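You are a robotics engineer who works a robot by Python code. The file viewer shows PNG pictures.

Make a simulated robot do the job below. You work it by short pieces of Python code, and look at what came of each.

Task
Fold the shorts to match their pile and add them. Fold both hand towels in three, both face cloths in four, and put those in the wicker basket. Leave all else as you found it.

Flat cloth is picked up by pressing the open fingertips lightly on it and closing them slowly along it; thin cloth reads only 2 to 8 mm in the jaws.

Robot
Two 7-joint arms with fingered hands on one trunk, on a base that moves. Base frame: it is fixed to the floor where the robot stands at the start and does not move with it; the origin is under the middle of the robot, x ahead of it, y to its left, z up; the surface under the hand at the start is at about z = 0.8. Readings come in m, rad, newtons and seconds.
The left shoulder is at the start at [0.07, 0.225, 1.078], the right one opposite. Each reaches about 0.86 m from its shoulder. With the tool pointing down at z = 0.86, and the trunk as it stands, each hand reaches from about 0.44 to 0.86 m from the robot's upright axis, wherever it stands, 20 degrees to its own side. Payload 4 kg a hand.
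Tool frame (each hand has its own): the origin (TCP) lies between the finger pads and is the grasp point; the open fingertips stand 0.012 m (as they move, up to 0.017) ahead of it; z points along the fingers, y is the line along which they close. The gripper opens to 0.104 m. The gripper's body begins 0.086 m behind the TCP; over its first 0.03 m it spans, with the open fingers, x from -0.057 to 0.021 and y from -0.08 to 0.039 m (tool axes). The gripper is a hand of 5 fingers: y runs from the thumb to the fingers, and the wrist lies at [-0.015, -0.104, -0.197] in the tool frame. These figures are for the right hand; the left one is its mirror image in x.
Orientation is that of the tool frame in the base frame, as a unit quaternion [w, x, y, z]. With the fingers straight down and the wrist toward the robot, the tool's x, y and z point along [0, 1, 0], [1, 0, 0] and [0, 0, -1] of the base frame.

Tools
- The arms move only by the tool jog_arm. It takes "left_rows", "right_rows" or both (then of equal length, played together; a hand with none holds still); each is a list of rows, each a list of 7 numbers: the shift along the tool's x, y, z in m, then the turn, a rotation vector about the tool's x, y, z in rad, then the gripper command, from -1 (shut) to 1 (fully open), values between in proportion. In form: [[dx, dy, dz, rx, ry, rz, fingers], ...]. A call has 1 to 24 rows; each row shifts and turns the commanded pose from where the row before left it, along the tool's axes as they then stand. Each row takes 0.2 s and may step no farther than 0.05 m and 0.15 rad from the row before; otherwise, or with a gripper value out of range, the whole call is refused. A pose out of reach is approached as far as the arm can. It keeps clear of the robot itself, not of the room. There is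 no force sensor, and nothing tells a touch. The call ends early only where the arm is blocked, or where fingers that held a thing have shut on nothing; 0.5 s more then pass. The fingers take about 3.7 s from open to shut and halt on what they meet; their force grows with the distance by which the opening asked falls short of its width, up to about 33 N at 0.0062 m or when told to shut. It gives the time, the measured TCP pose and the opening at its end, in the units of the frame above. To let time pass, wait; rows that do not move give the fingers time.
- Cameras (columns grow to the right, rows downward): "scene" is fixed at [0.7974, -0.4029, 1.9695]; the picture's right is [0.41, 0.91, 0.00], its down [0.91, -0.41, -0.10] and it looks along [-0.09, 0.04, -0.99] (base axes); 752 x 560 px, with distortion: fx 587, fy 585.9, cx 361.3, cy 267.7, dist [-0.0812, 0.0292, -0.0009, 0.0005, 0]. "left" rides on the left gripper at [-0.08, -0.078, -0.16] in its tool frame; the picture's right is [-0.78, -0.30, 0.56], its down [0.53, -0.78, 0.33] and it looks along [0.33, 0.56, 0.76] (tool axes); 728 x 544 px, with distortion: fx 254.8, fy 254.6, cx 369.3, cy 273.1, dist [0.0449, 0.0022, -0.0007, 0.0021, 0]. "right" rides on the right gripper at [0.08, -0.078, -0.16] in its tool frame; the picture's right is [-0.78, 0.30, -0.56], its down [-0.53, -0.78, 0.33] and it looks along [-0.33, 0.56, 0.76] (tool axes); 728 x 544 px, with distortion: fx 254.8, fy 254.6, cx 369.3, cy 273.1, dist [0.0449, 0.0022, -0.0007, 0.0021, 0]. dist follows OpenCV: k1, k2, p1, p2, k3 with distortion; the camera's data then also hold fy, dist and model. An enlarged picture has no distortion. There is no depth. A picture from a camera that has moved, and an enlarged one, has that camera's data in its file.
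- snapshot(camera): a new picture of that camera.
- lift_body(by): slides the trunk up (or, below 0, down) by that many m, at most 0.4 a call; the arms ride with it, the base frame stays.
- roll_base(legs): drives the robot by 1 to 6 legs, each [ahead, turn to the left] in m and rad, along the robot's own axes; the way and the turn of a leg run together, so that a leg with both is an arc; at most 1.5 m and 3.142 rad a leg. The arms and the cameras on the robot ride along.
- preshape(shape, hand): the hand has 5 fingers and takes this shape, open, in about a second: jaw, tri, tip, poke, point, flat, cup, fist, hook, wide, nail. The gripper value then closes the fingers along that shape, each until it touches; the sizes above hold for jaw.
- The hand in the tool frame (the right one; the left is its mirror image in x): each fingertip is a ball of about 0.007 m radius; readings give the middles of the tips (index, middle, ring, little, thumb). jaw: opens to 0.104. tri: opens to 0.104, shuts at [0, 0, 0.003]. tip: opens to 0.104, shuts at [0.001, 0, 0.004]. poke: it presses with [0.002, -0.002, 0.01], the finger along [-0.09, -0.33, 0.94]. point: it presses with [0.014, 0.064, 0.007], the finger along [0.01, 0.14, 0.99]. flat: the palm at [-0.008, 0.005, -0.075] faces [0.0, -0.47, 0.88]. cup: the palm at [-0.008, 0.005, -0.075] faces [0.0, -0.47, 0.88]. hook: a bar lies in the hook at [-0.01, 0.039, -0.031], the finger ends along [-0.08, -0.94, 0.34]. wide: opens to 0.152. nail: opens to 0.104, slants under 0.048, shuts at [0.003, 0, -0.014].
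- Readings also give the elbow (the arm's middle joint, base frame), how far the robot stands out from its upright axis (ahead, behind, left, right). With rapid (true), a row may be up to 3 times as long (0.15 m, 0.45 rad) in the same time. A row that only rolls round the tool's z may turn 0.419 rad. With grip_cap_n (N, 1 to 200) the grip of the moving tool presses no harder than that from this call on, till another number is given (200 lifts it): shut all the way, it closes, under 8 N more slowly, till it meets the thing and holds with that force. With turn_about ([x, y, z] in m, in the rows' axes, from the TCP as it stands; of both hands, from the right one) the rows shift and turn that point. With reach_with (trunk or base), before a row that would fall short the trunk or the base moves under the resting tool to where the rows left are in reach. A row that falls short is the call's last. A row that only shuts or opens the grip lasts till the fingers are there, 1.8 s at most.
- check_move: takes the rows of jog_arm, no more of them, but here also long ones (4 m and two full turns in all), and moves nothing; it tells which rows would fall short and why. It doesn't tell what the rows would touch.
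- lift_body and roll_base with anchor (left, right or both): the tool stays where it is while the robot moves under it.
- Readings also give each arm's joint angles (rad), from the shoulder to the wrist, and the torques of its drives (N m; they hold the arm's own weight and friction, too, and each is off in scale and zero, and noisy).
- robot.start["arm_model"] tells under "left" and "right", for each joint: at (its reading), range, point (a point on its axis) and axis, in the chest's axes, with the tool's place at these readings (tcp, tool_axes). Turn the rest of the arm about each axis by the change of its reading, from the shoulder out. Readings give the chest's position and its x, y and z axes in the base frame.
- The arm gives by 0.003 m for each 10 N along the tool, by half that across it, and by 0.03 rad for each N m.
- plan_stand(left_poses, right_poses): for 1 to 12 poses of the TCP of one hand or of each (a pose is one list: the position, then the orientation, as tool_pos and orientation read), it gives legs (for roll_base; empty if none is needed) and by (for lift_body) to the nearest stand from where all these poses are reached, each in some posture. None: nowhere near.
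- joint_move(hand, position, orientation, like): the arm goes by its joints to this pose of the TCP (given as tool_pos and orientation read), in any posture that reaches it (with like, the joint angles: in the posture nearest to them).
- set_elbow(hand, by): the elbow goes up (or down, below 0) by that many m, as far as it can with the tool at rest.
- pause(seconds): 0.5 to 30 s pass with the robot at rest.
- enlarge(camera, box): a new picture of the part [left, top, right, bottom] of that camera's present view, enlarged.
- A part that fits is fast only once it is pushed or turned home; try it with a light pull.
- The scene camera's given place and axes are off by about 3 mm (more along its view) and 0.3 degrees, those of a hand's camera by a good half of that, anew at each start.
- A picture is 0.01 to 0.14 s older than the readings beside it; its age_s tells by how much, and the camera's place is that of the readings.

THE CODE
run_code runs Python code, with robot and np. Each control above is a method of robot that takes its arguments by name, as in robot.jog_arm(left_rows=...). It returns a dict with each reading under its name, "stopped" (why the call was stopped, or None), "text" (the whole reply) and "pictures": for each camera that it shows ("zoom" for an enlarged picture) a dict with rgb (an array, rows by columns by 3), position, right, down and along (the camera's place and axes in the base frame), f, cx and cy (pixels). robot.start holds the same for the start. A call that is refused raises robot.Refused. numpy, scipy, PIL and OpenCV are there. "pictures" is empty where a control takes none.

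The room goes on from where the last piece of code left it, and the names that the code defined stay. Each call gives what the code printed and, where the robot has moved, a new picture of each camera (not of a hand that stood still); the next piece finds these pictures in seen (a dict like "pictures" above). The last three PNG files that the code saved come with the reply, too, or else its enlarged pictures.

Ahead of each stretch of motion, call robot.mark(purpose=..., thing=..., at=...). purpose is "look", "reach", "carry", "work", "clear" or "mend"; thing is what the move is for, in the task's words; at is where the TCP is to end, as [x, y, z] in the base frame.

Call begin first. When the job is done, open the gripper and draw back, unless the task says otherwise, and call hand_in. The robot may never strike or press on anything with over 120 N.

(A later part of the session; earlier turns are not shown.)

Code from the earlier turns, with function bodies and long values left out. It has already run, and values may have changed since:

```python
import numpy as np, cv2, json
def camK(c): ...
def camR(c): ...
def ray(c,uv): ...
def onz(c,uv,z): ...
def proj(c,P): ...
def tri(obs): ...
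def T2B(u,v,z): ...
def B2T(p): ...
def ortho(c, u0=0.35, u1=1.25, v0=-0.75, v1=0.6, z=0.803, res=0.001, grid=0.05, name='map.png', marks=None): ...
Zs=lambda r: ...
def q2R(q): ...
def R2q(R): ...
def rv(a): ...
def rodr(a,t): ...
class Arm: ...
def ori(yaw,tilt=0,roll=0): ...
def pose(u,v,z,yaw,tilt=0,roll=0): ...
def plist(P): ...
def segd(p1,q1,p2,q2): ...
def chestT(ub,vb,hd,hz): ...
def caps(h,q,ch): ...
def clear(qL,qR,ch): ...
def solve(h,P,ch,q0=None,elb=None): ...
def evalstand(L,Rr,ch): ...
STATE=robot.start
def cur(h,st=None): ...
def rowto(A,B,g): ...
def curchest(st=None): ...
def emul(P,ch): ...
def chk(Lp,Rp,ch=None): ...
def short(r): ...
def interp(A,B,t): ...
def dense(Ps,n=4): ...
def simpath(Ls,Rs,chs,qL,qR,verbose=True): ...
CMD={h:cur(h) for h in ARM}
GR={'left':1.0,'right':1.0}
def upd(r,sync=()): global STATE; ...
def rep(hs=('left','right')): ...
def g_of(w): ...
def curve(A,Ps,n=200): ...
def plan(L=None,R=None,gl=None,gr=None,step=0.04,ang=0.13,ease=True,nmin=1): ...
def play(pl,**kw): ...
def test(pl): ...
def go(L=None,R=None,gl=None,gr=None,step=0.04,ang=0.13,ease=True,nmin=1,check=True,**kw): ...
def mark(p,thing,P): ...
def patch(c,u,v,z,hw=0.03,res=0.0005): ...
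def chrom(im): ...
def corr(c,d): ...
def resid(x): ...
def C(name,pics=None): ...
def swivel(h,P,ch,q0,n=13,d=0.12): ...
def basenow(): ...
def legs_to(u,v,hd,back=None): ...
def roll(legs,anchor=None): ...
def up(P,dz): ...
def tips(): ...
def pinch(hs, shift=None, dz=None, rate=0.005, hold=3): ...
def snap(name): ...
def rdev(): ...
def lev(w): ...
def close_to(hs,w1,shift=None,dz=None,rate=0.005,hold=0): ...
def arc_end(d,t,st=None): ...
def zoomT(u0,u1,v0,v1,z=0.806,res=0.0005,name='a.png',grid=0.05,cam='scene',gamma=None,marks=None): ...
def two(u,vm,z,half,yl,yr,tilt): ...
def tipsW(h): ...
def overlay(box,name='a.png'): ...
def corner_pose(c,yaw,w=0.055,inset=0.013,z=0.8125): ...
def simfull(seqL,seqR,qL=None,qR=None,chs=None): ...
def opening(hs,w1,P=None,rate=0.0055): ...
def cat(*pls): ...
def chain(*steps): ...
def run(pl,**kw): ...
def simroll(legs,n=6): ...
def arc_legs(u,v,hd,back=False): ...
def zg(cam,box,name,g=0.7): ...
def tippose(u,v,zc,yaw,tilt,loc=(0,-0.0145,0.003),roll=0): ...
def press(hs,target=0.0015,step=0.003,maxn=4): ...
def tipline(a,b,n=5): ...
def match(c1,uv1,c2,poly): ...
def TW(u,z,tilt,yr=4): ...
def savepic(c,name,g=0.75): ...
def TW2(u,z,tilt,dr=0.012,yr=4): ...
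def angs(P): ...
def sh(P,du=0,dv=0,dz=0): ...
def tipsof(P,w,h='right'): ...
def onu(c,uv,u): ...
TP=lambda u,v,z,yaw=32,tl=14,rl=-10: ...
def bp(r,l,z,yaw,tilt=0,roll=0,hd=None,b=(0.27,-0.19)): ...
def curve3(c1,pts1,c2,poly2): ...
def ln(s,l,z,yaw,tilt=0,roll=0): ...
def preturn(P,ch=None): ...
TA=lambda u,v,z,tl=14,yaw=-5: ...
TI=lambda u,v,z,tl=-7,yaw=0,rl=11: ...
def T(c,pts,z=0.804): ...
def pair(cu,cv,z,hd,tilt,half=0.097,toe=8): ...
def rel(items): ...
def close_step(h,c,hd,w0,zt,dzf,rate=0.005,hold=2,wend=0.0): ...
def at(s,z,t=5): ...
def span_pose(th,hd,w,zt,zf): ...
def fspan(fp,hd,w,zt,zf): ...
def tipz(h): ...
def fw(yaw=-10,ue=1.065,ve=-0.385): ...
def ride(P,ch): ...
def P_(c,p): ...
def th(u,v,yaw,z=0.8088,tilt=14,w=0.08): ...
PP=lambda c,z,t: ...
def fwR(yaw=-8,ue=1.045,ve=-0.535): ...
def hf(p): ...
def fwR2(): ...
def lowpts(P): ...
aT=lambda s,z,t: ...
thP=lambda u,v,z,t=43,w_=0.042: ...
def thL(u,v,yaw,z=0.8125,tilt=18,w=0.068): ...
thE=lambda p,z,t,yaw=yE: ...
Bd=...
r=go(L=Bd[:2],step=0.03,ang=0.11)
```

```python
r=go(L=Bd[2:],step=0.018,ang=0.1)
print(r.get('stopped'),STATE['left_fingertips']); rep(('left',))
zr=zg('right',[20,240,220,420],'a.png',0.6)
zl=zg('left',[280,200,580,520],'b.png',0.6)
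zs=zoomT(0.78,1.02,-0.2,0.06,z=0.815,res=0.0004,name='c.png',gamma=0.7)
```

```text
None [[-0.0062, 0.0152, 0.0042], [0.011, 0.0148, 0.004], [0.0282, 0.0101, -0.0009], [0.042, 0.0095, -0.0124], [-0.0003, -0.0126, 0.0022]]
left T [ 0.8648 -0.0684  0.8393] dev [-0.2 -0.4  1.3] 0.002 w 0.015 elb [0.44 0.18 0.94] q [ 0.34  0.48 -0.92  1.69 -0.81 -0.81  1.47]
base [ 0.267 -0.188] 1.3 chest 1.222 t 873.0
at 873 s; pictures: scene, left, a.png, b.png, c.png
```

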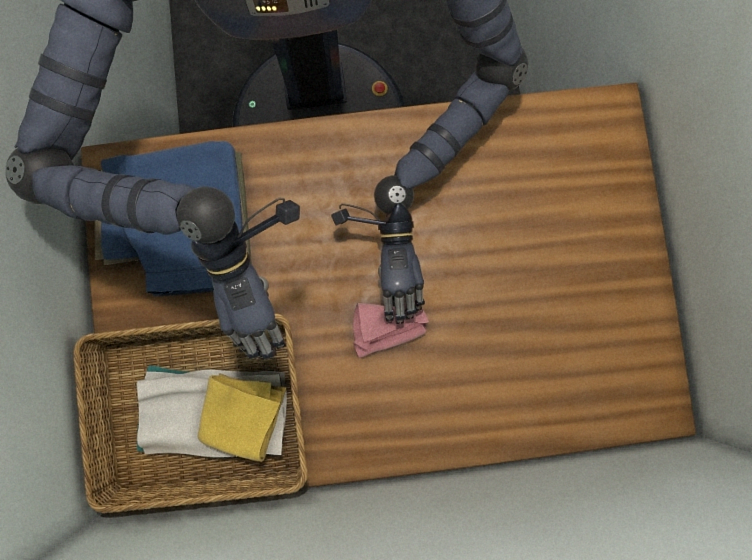

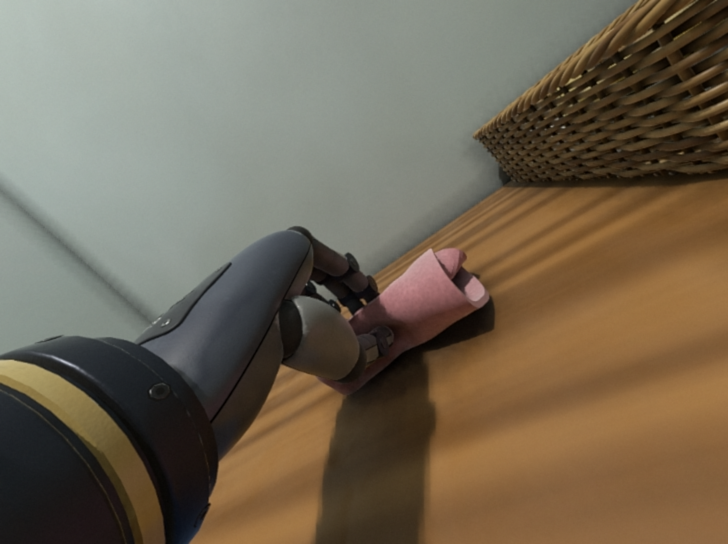

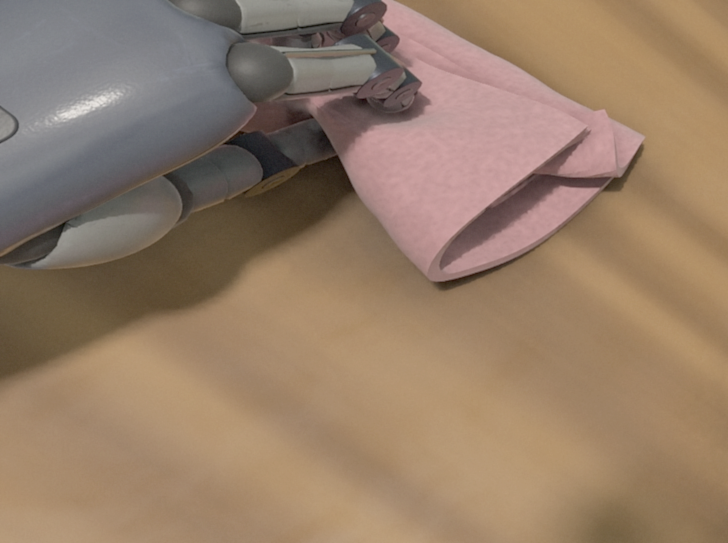

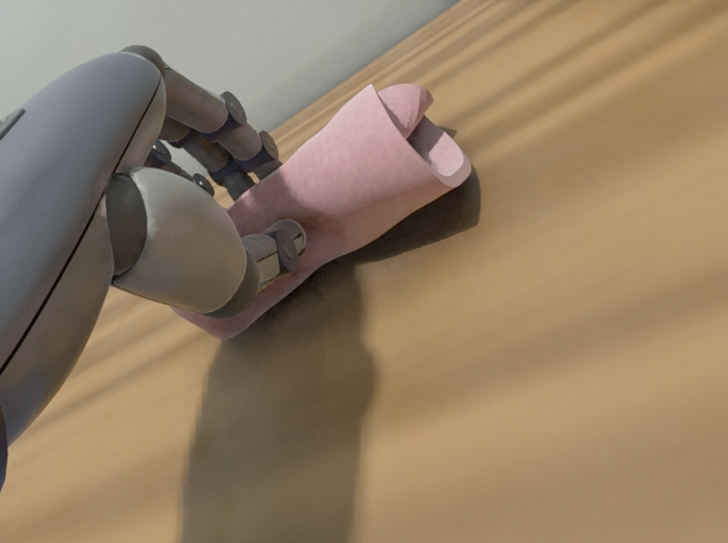

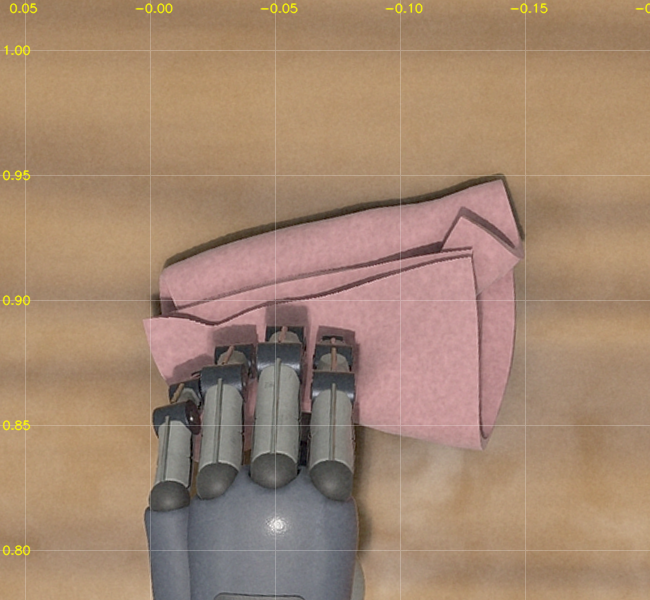

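```python
r=play(opening(['left'],0.042,{'left':pose(0.85,-0.068,0.836,-2,42)}))
print(r.get('stopped'))
if not r.get('stopped'):
    r=go(L=[pose(0.80,-0.066,0.84,-2,41),pose(0.78,-0.06,0.875,-3,36)],step=0.018)
rep(('left',))
zr=zg('right',[0,240,220,460],'a.png',0.6)
zl=zg('left',[330,180,600,420],'b.png',0.6)
zs=zoomT(0.74,1.02,-0.2,0.06,z=0.812,res=0.0004,name='c.png',gamma=0.7)
```

```text
None
left T [ 0.7794 -0.0602  0.8765] dev [-0.6 -0.2  1.5] 0.006 w 0.04 elb [0.41 0.22 0.96] q [ 0.25  0.64 -0.94  2.08 -0.58 -1.03  1.26]
base [ 0.267 -0.188] 1.3 chest 1.222 t 876.7
at 877 s; pictures: scene, left, a.png, b.png, c.png
```

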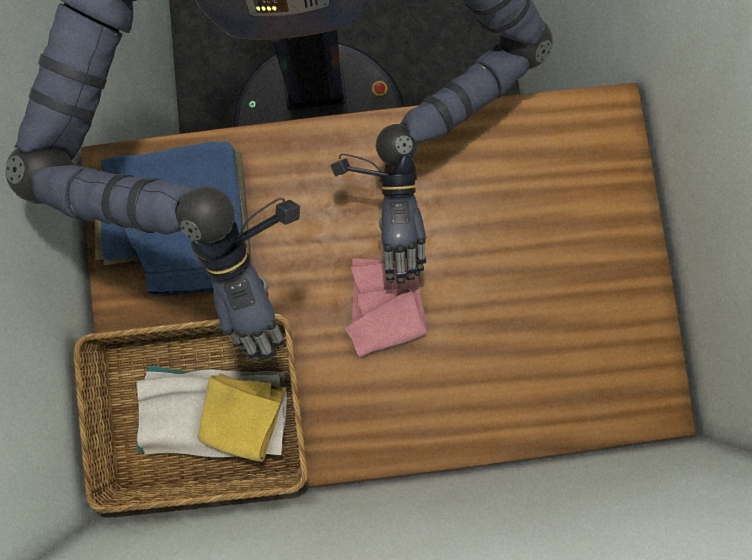

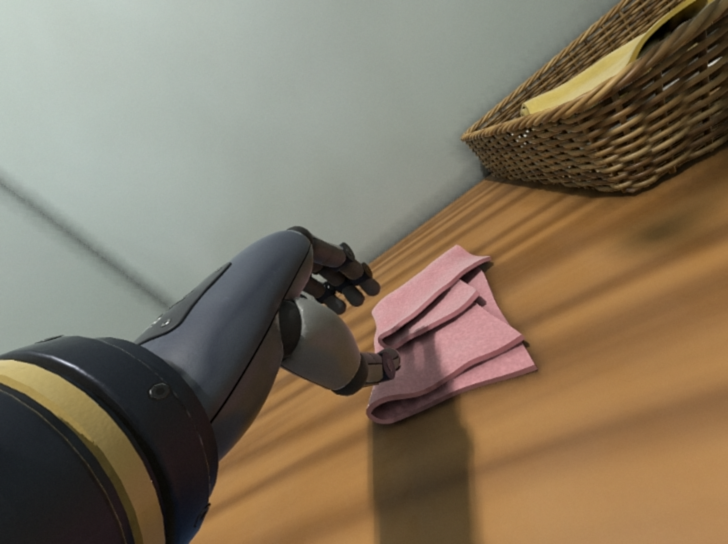

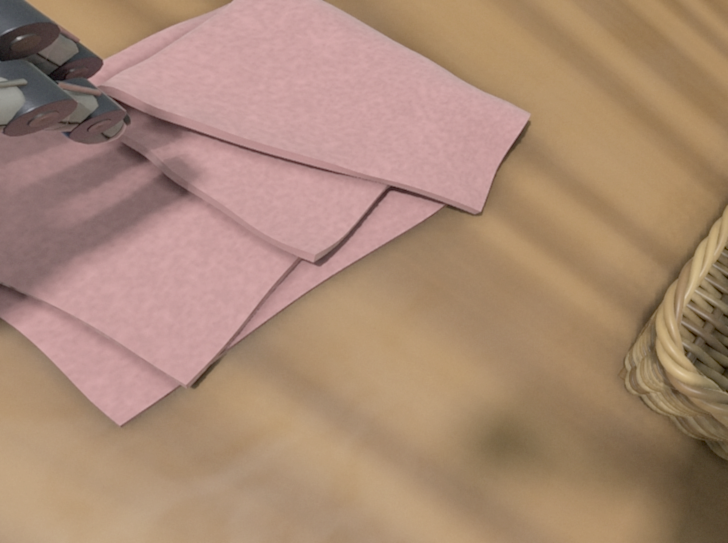

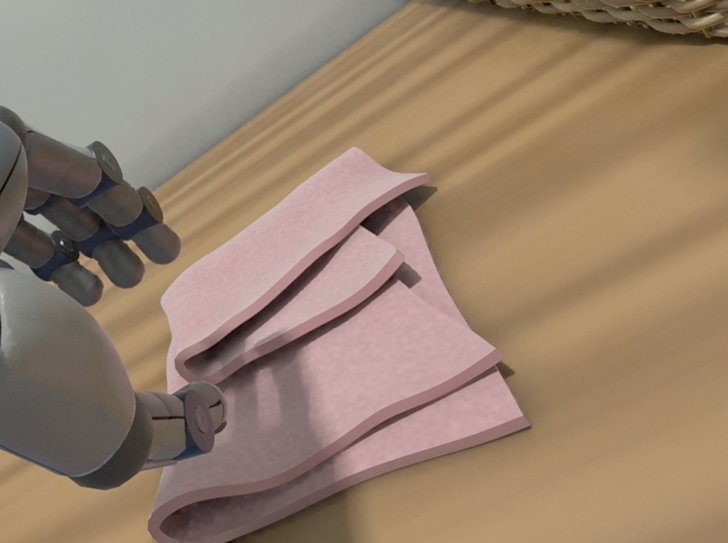

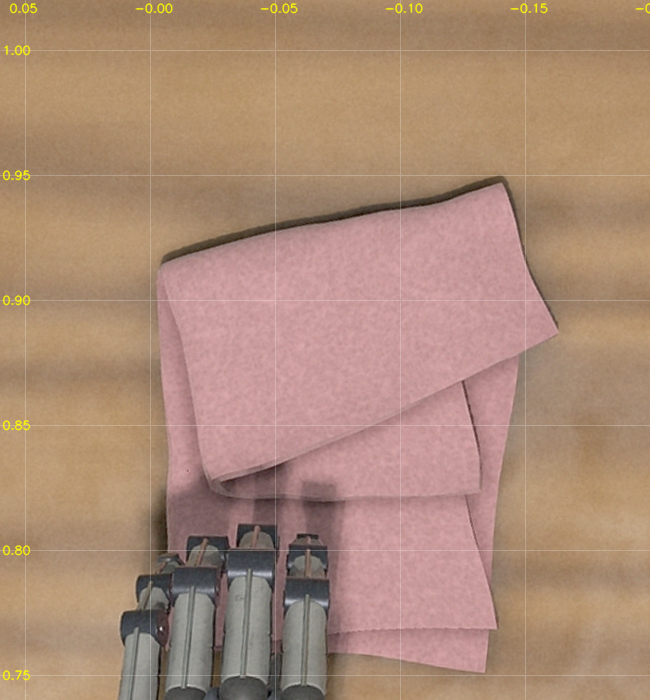

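```python
w0=0.038; thp=np.array([0.806,-0.066]); hdS=4
S0=span_pose(thp,hdS,w0,0.84,0.853); S1=span_pose(thp,hdS,w0,0.8127,0.8203)
mark('mend','pink face cloth',S1)
r=go(L=[S0,S1],gl=g_of(w0),step=[0.02,0.012],ang=0.12)
print(r.get('stopped'),tipz('left')); rep(('left',))
```

```text
None [[0.8588, -0.0691, 0.8223], [0.858, -0.0517, 0.8225], [0.8554, -0.035, 0.8261], [0.8064, -0.0664, 0.8148]]
left T [ 0.8319 -0.0649  0.8224] dev [-0.2 -0.7  2.4] 0.005 w 0.0373 elb [0.49 0.17 0.96] q [ 0.52  0.45 -0.89  1.76  0.02 -1.26  1.  ]
base [ 0.267 -0.188] 1.3 chest 1.222 t 878.5
at 878 s; pictures: scene, left
```

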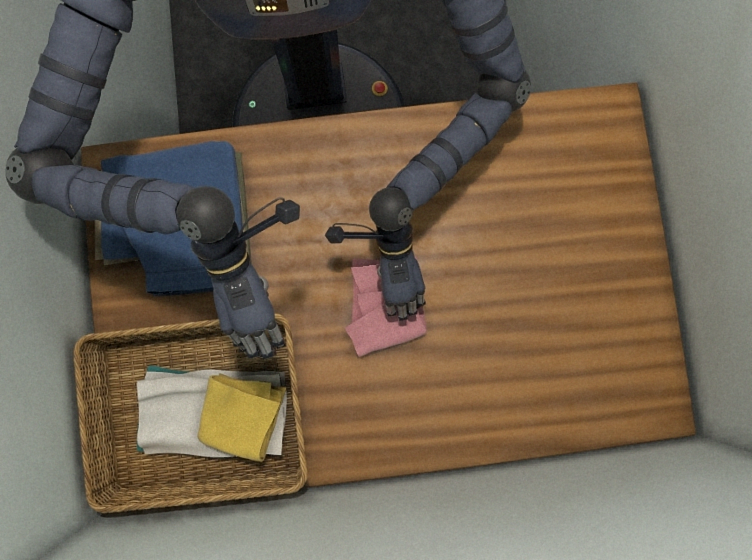

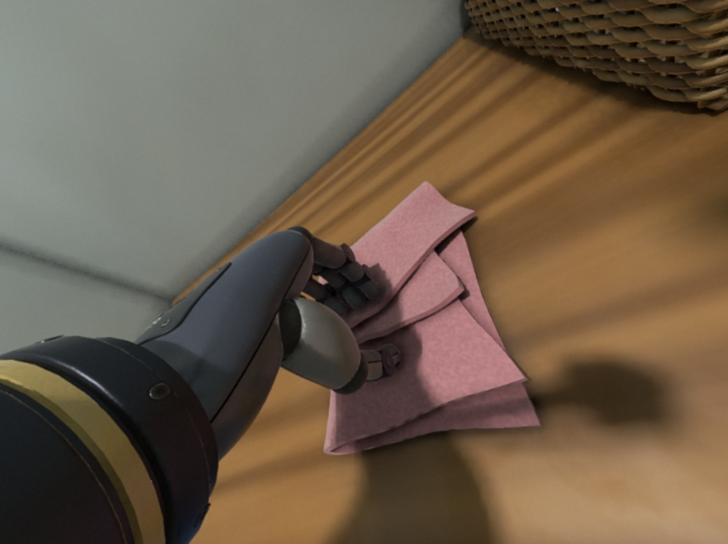

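```python
rows=[(span_pose(thp,hdS,w_,0.8122,0.8208),g_of(min(w_+0.003,0.104))) for w_ in list(np.linspace(w0+0.004,0.104,13))+[0.104]]
r=play({'left':rows})
print(r.get('stopped'),tipz('left'))
zl=zg('left',[300,150,600,480],'a.png',0.6)
if not r.get('stopped'):
    r=go(L=[span_pose(thp,hdS,0.104,0.8125,0.855)],step=0.015,ang=0.1)
rep(('left',))
zl=zg('left',[300,150,600,480],'b.png',0.6)
zs=zoomT(0.74,1.06,-0.22,0.06,z=0.812,res=0.0004,name='c.png',gamma=0.7)
```

```text
None [[0.9235, -0.0641, 0.8242], [0.9245, -0.0468, 0.8222], [0.9247, -0.0315, 0.8271], [0.8063, -0.0682, 0.8147]]
left T [ 0.8602 -0.0626  0.8386] dev [-0.4 -0.4  1.4] 0.002 w 0.0911 elb [0.48 0.17 0.96] q [ 0.49  0.46 -0.9   1.75 -0.21 -1.13  1.09]
base [ 0.267 -0.188] 1.3 chest 1.222 t 883.9
at 885 s; pictures: scene, left, a.png, b.png, c.png
```

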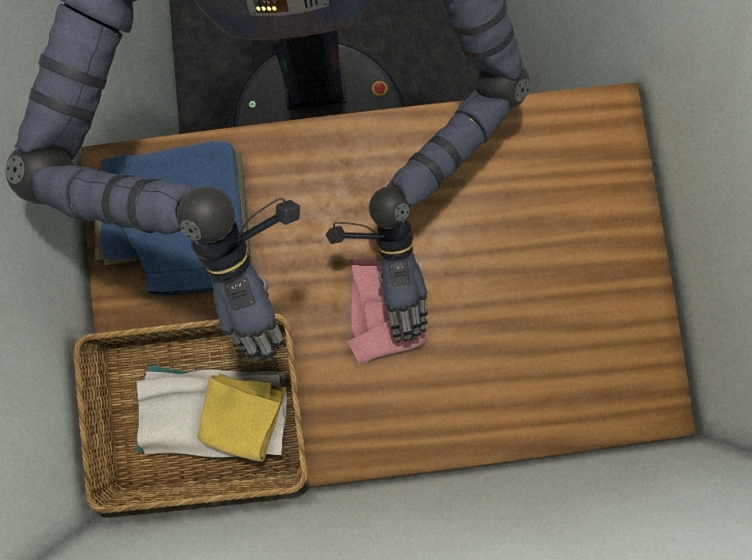

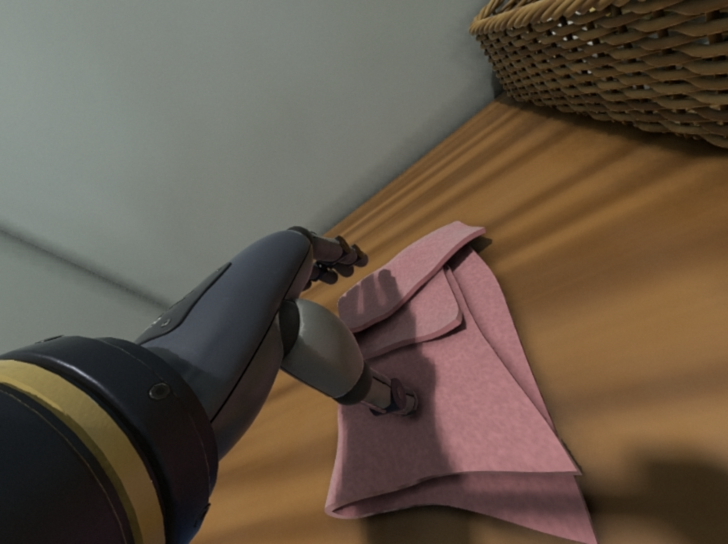

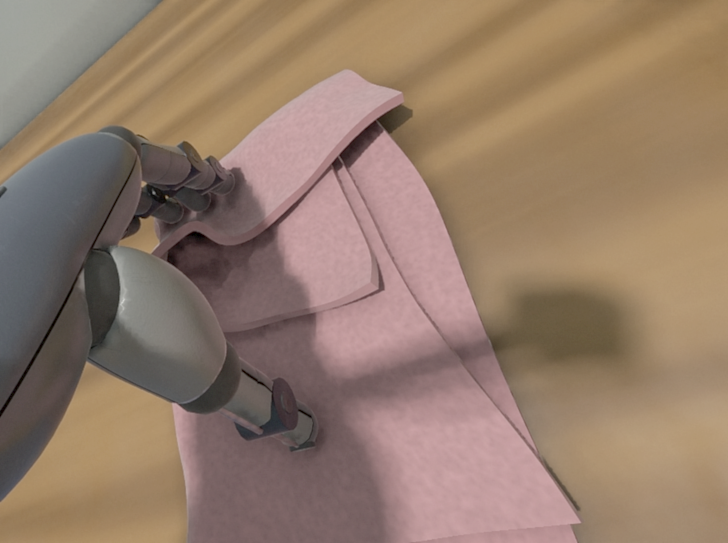

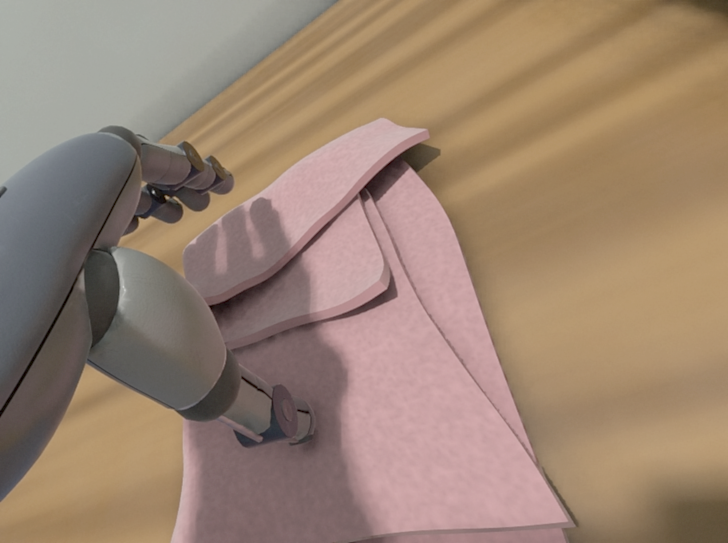

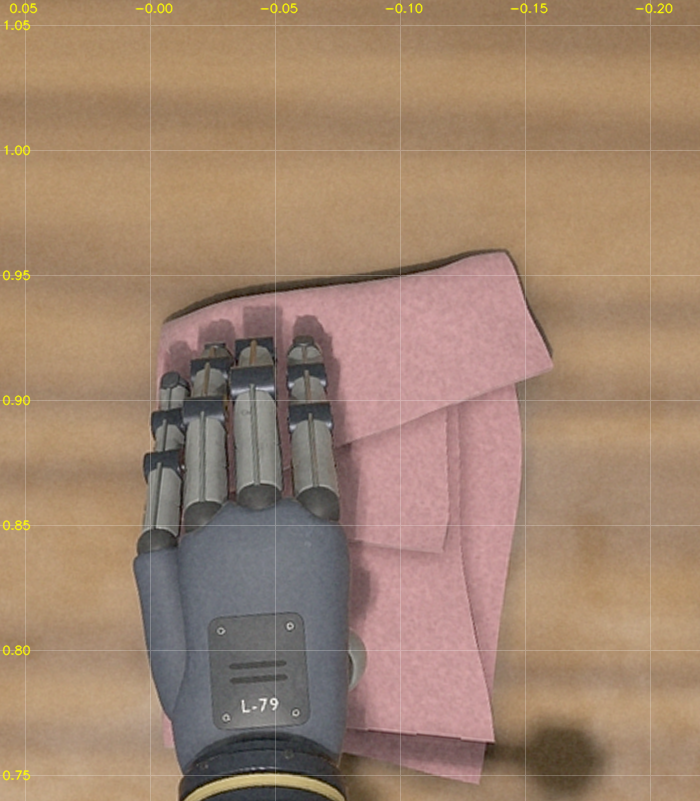

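```python
w0=0.028; thp=np.array([0.812,-0.092]); hdS=0
S0=span_pose(thp,hdS,w0,0.832,0.84); S1=span_pose(thp,hdS,w0,0.8125,0.8168)
Sa=up(CMD['left'],0.018); Sb=span_pose(thp+[-0.003,0.01],hdS,0.065,0.834,0.858)
mark('mend','pink face cloth',S1)
pl=plan(L=[Sa,Sb,S0,S1],gl=[g_of(0.09),g_of(0.05),g_of(w0),g_of(w0)],step=0.007,ang=0.05)
print(len(pl['left']))
r=run(pl)
print(r.get('stopped'),tipz('left')); rep(('left',))
zl=zg('left',[300,200,600,480],'b.png',0.6)
```

```text
14
None [[0.8528, -0.0983, 0.8199], [0.8542, -0.082, 0.8193], [0.8546, -0.0657, 0.8231], [0.8123, -0.093, 0.8148]]
left T [ 0.8324 -0.0925  0.8205] dev [-1.  -0.5  2.3] 0.003 w 0.0276 elb [0.5  0.15 0.96] q [ 0.56  0.41 -0.92  1.72  0.08 -1.27  0.94]
base [ 0.267 -0.188] 1.3 chest 1.221 t 889.2
at 889 s; pictures: scene, left, b.png
```

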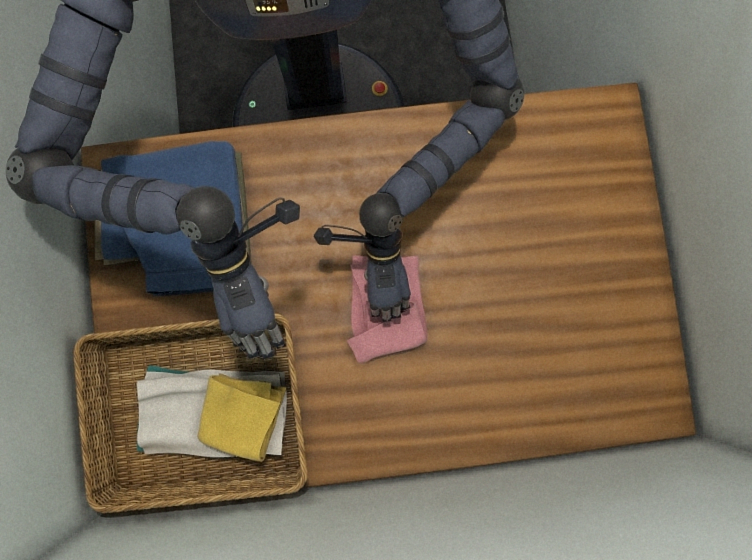

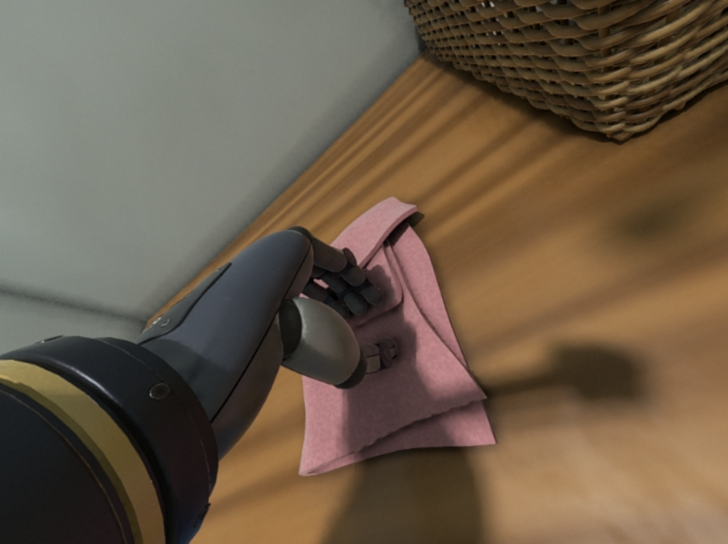

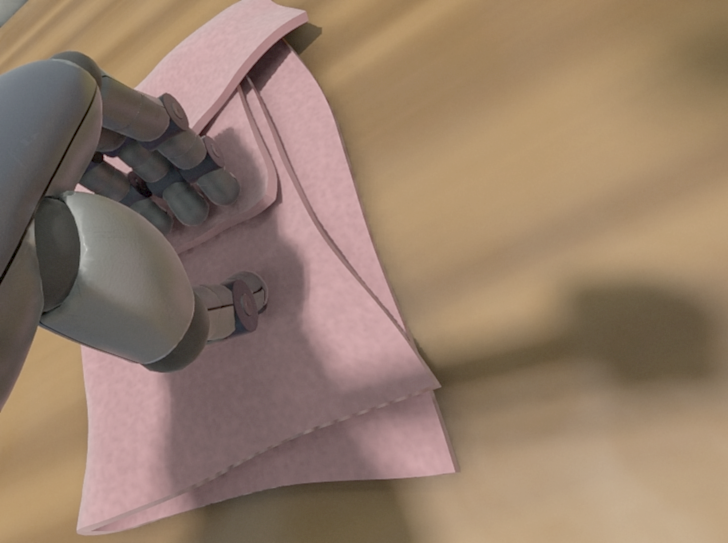

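```python
rows=[(span_pose(thp,hdS,w_,0.8121,0.8166),g_of(min(w_+0.003,0.104))) for w_ in list(np.linspace(w0+0.004,0.104,15))+[0.104]]
r=play({'left':rows})
print(r.get('stopped'),tipz('left')); rep(('left',))
zl=zg('left',[300,150,600,480],'a.png',0.6)
zs=zoomT(0.74,1.06,-0.22,0.06,z=0.812,res=0.0004,name='c.png',gamma=0.7)
```

```text
None [[0.93, -0.0991, 0.8192], [0.9325, -0.0826, 0.8185], [0.932, -0.0647, 0.8218], [0.8117, -0.0931, 0.8155]]
left T [ 0.8716 -0.0927  0.8198] dev [-0.2 -0.7  1.9] 0.003 w 0.0978 elb [0.53 0.13 0.98] q [ 0.66  0.34 -0.89  1.54  0.2  -1.25  0.84]
base [ 0.267 -0.188] 1.3 chest 1.221 t 893.0
at 894 s; pictures: scene, left, a.png, c.png
```

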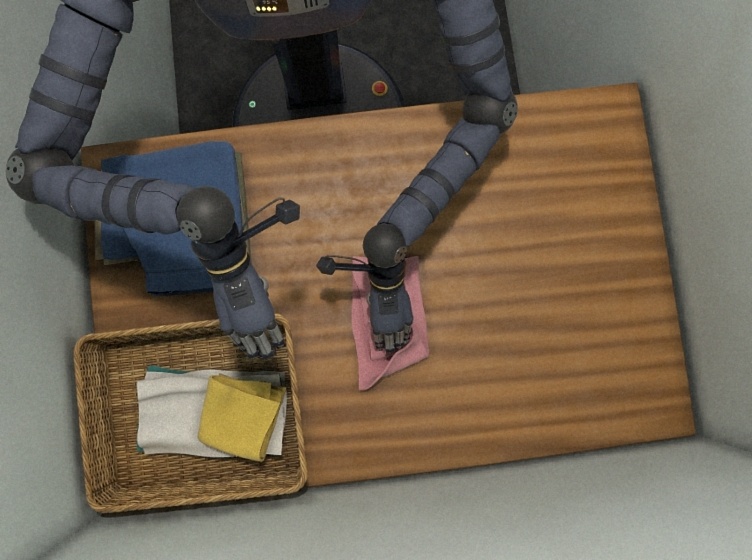

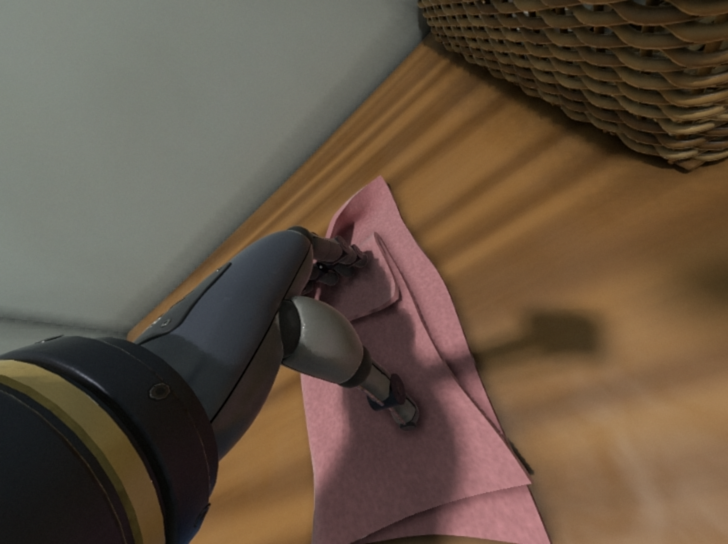

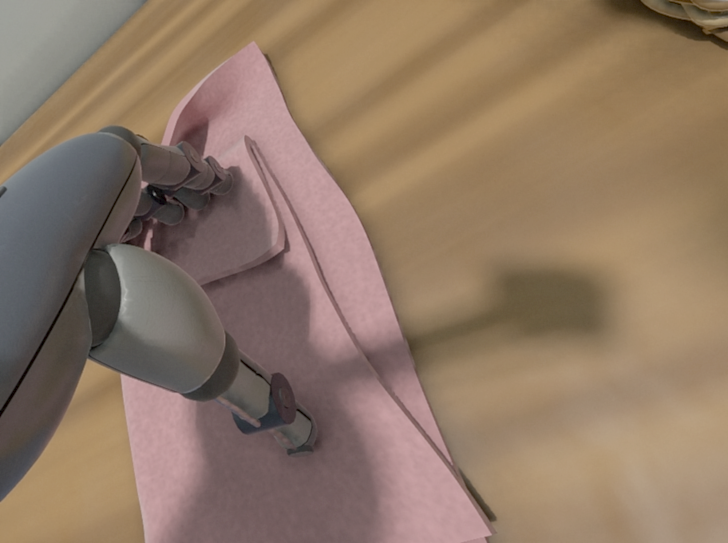

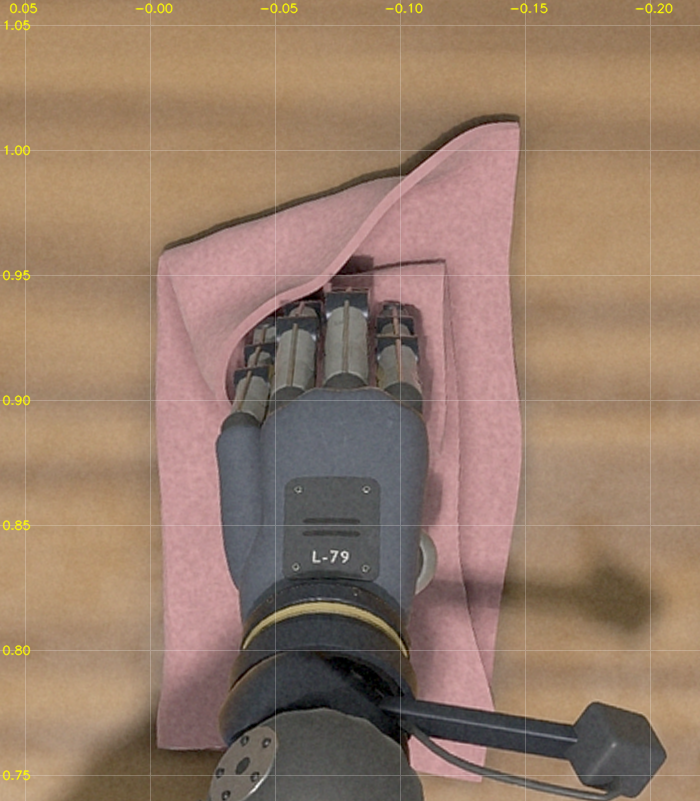

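```python
w0=0.028; thp=np.array([0.862,-0.078]); hdS=0
S0=span_pose(thp,hdS,w0,0.834,0.845); S1=span_pose(thp,hdS,w0,0.8125,0.8168)
Sa=sh(CMD['left'],-0.008,0,0.022); Sb=span_pose(thp+[-0.025,-0.004],hdS,0.06,0.842,0.856)
mark('mend','pink face cloth',S1)
pl=plan(L=[Sa,Sb,S0,S1],gl=[g_of(0.088),g_of(0.05),g_of(w0),g_of(w0)],step=0.007,ang=0.05)
print(len(pl['left']))
r=run(pl)
print(r.get('stopped'),tipz('left')); rep(('left',))
zl=zg('left',[300,200,600,480],'b.png',0.6)
zs=zoomT(0.74,1.06,-0.22,0.06,z=0.812,res=0.0004,name='c.png',gamma=0.7)
```

```text
14
None [[0.9044, -0.0836, 0.8195], [0.9049, -0.0669, 0.8191], [0.9039, -0.0506, 0.8232], [0.8614, -0.078, 0.8148]]
left T [ 0.8833 -0.0779  0.8204] dev [-0.1  0.1  2.2] 0.004 w 0.0269 elb [0.53 0.15 0.98] q [ 0.64  0.38 -0.89  1.54  0.15 -1.16  0.87]
base [ 0.267 -0.188] 1.3 chest 1.222 t 897.4
at 897 s; pictures: scene, left, b.png, c.png
```

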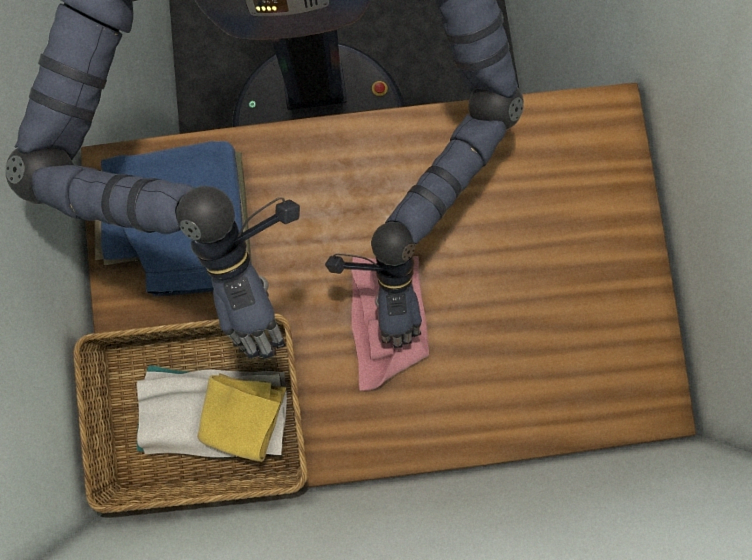

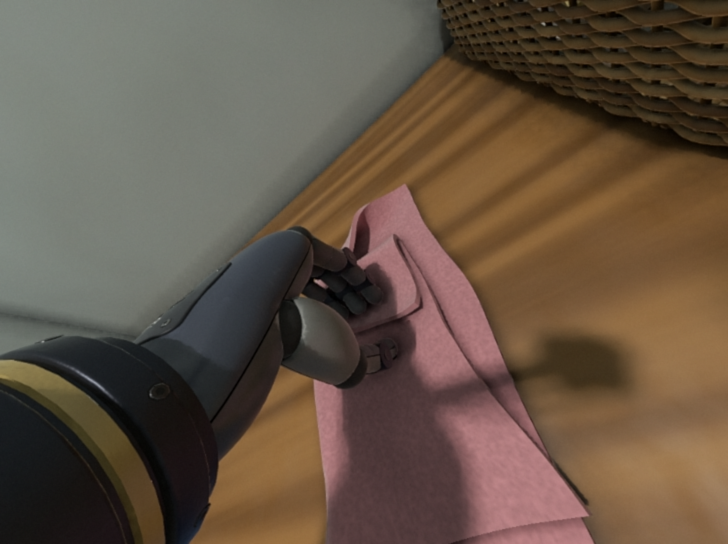

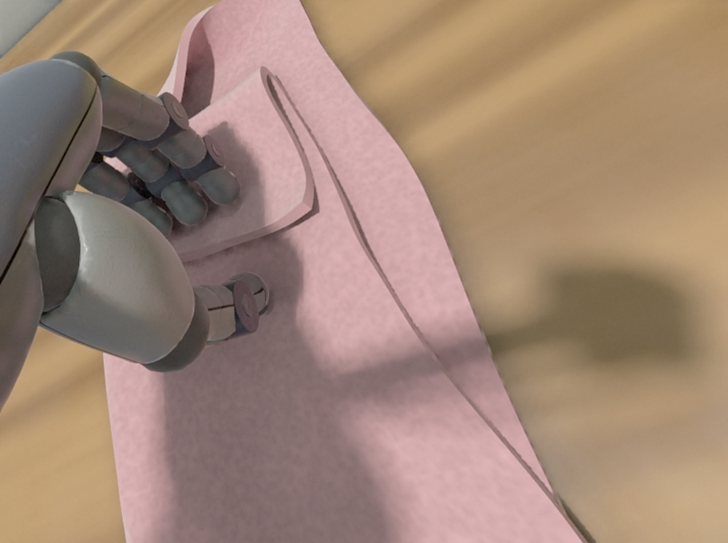

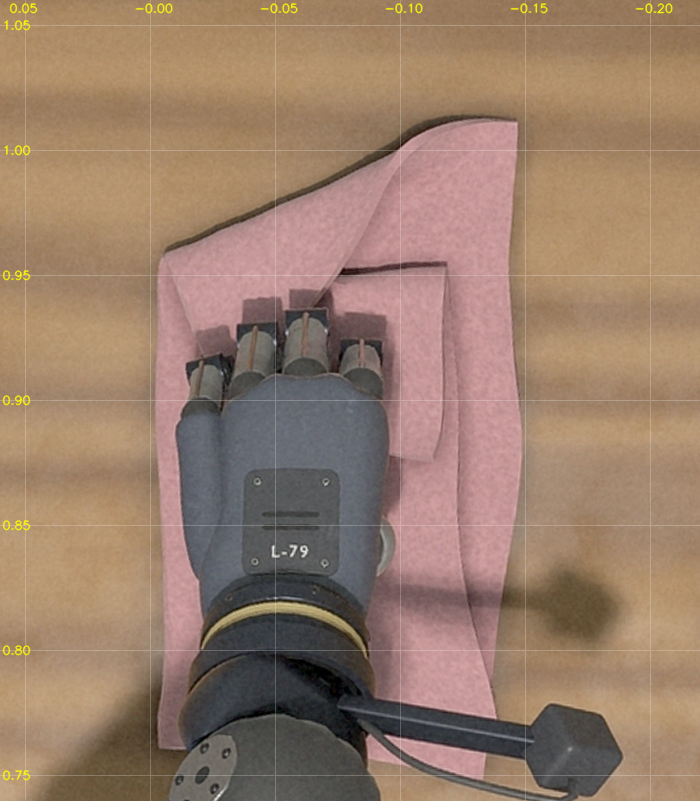

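```python
import inspect
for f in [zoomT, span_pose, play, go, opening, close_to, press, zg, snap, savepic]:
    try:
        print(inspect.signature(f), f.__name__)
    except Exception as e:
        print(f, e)
print(thp, hdS, w0)
print(CMD, GR)
zoomT(0.68,1.1,-0.3,0.12,0.81,0.0006,'a.png')
```

```text
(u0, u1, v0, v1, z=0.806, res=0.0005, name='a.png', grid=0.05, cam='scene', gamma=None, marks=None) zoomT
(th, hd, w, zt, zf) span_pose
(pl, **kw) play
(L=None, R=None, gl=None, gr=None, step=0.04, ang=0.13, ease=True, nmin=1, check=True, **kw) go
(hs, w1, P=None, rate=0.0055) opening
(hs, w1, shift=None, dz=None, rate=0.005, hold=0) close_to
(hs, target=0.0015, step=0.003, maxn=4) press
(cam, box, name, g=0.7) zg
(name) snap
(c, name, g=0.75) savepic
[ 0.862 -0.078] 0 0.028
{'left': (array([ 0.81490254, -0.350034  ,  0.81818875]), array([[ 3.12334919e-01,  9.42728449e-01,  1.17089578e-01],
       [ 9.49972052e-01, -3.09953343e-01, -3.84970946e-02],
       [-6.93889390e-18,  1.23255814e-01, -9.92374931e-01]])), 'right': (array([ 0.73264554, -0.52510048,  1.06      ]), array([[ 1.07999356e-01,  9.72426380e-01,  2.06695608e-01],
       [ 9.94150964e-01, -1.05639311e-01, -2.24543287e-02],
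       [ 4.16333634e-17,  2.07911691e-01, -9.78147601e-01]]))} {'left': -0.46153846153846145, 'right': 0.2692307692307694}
at 897 s; pictures: a.png
```

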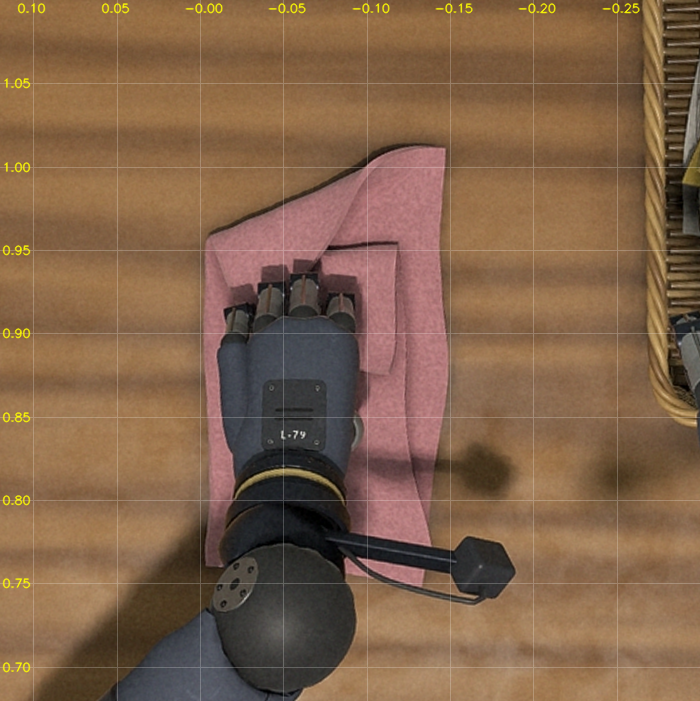

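```python
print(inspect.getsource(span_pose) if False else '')
rows=[(span_pose(thp,hdS,w_,0.8121,0.8166),g_of(min(w_+0.003,0.104))) for w_ in list(np.linspace(w0+0.004,0.104,15))+[0.104]]
mark('mend','pink face cloth',rows[-1][0])
r=play({'left':rows})
print(r['stopped'] if r else None)
print(tipz('left'))
zoomT(0.68,1.1,-0.3,0.12,0.81,0.0006,'a.png')
```

```text
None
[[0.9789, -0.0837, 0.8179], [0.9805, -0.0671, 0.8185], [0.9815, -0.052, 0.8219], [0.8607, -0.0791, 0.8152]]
at 902 s; pictures: scene, left, a.png
```

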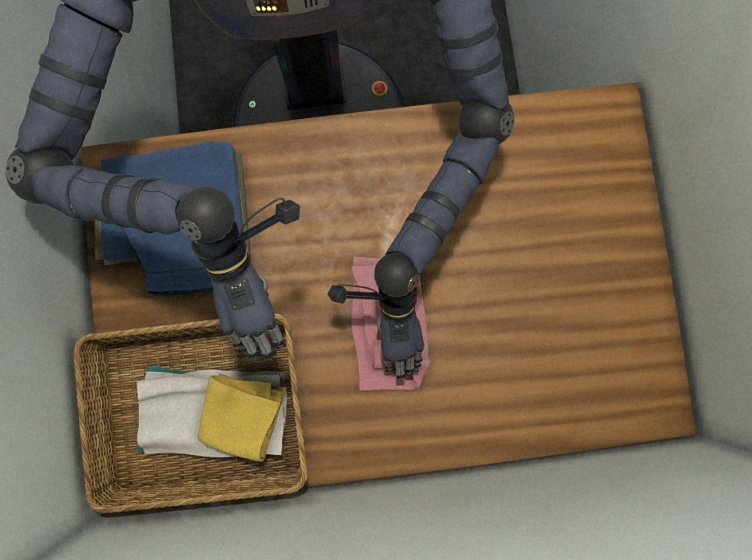

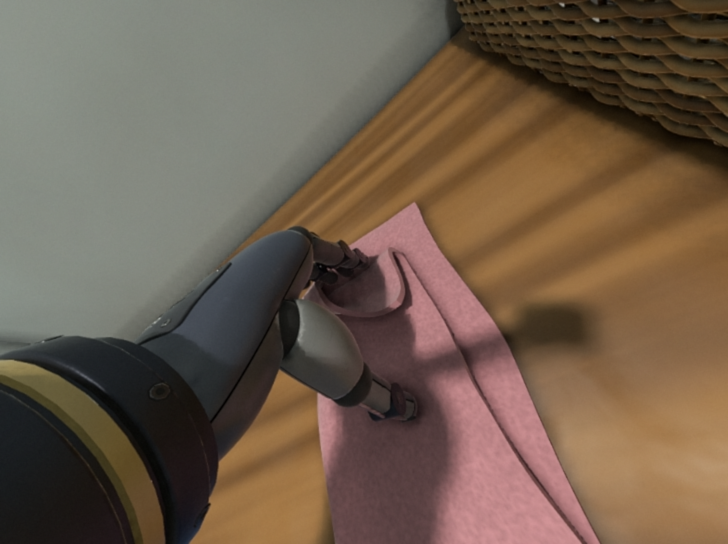

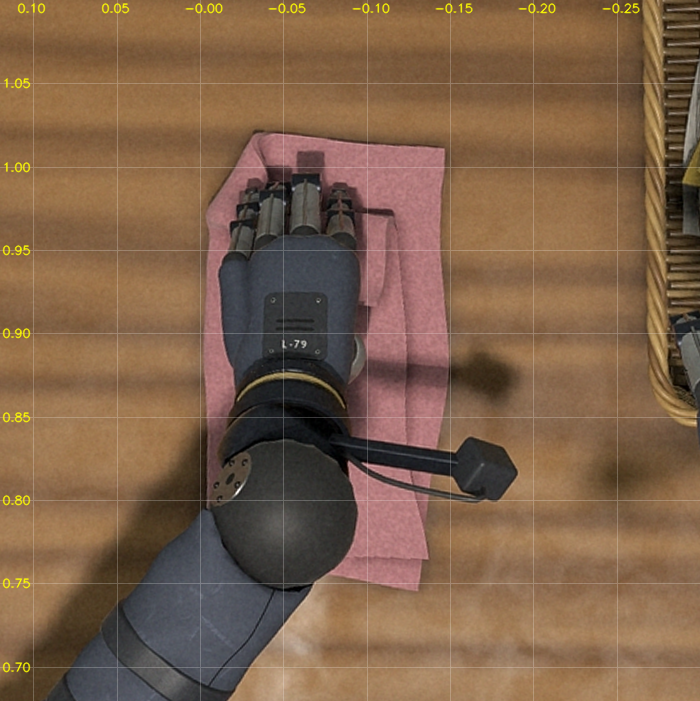

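```python
zg('left',[290,190,470,370],'b.png',0.7)
```

```text
at 904 s; pictures: b.png
```

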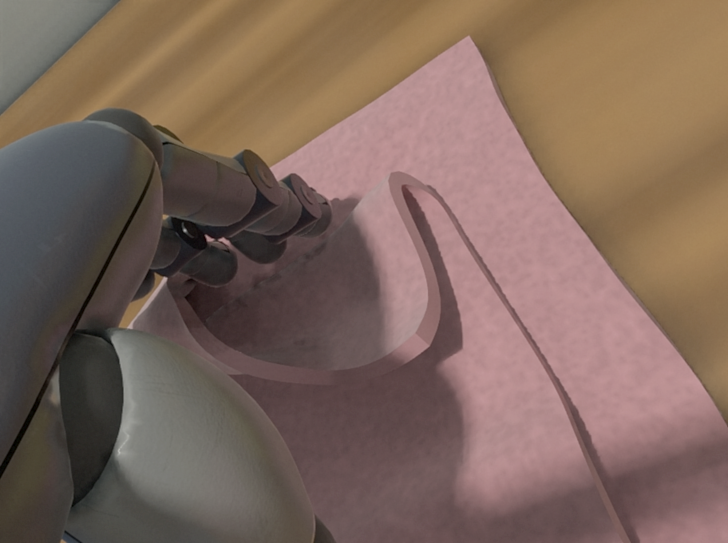

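```python
thp2=np.array([0.89,-0.072])
Pa=span_pose(thp,0,0.104,0.8121+0.03,0.8166+0.035)
Pb=span_pose(thp2,0,0.028,0.8121+0.035,0.8166+0.035)
mark('mend','pink face cloth',Pb)
r=go(L=[Pa],gl=g_of(0.104))
print(r['stopped'])
zoomT(0.68,1.1,-0.3,0.12,0.81,0.0006,'a.png')
zg('left',[260,170,500,380],'b.png',0.7)
```

```text
None
at 905 s; pictures: scene, left, a.png, b.png
```

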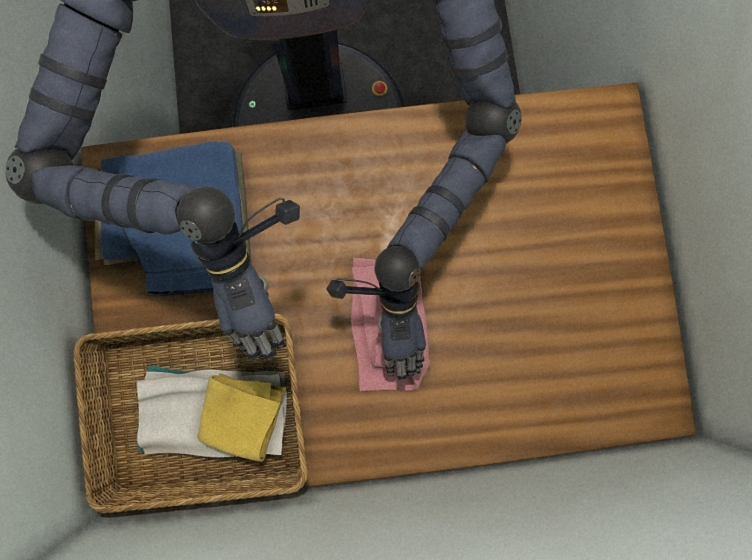

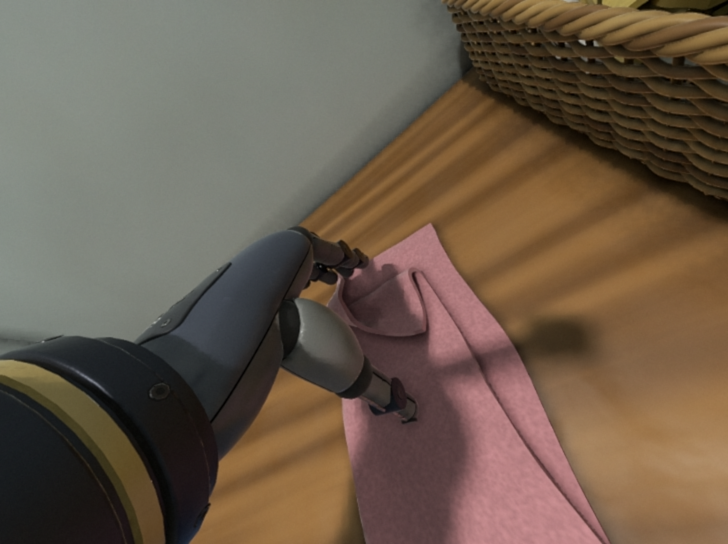

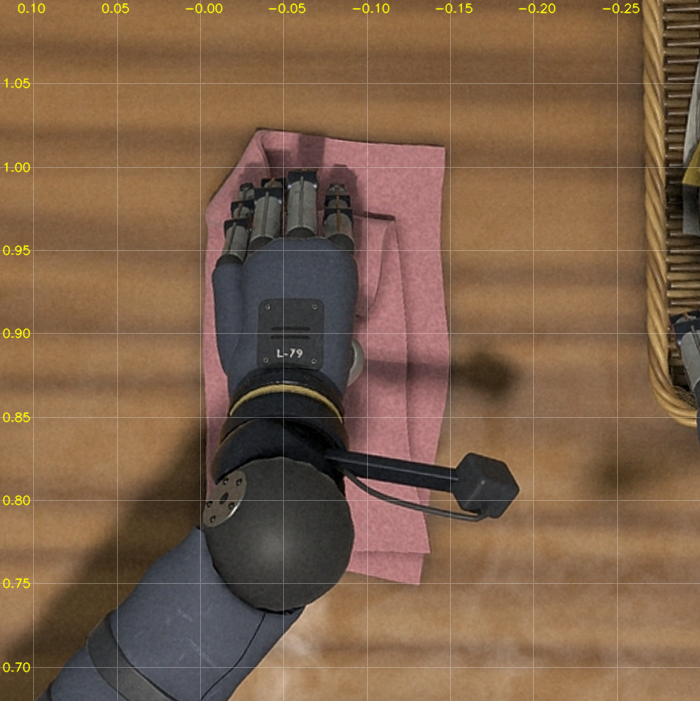

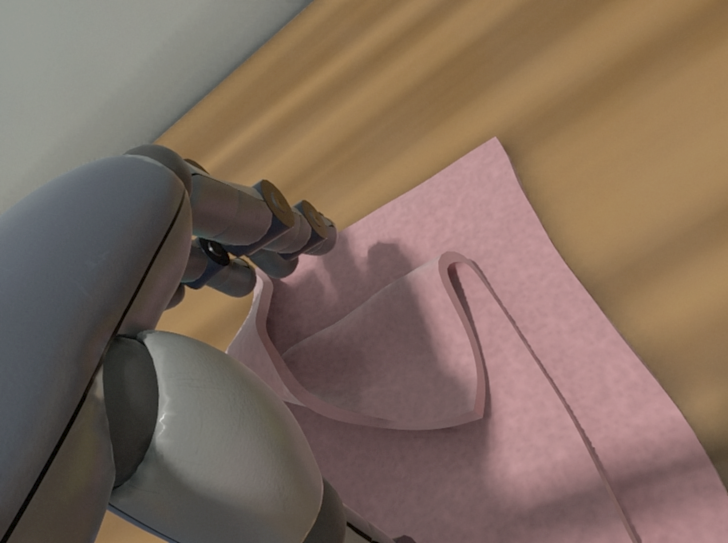

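```python
thp2=np.array([0.880,-0.076])
Pb=span_pose(thp2,0,0.028,0.8121+0.028,0.8166+0.028)
Pc=span_pose(thp2,0,0.028,0.8121,0.8160)
mark('mend','pink face cloth',Pc)
r=opening(['left'],0.028,{'left':Pb}); print(r['stopped'] if r else None)
r=go(L=[Pc],step=0.012); print(r['stopped'])
print(tipz('left'))
zg('left',[260,170,500,380],'b.png',0.7)
```

```text
Traceback (most recent call last):
  File "code368", line 5, in <module>
    r=opening(['left'],0.028,{'left':Pb}); print(r['stopped'] if r else None)
                                                 ~^^^^^^^^^^^
KeyError: 'stopped'
at 905 s; pictures: none, as the robot has not moved
```

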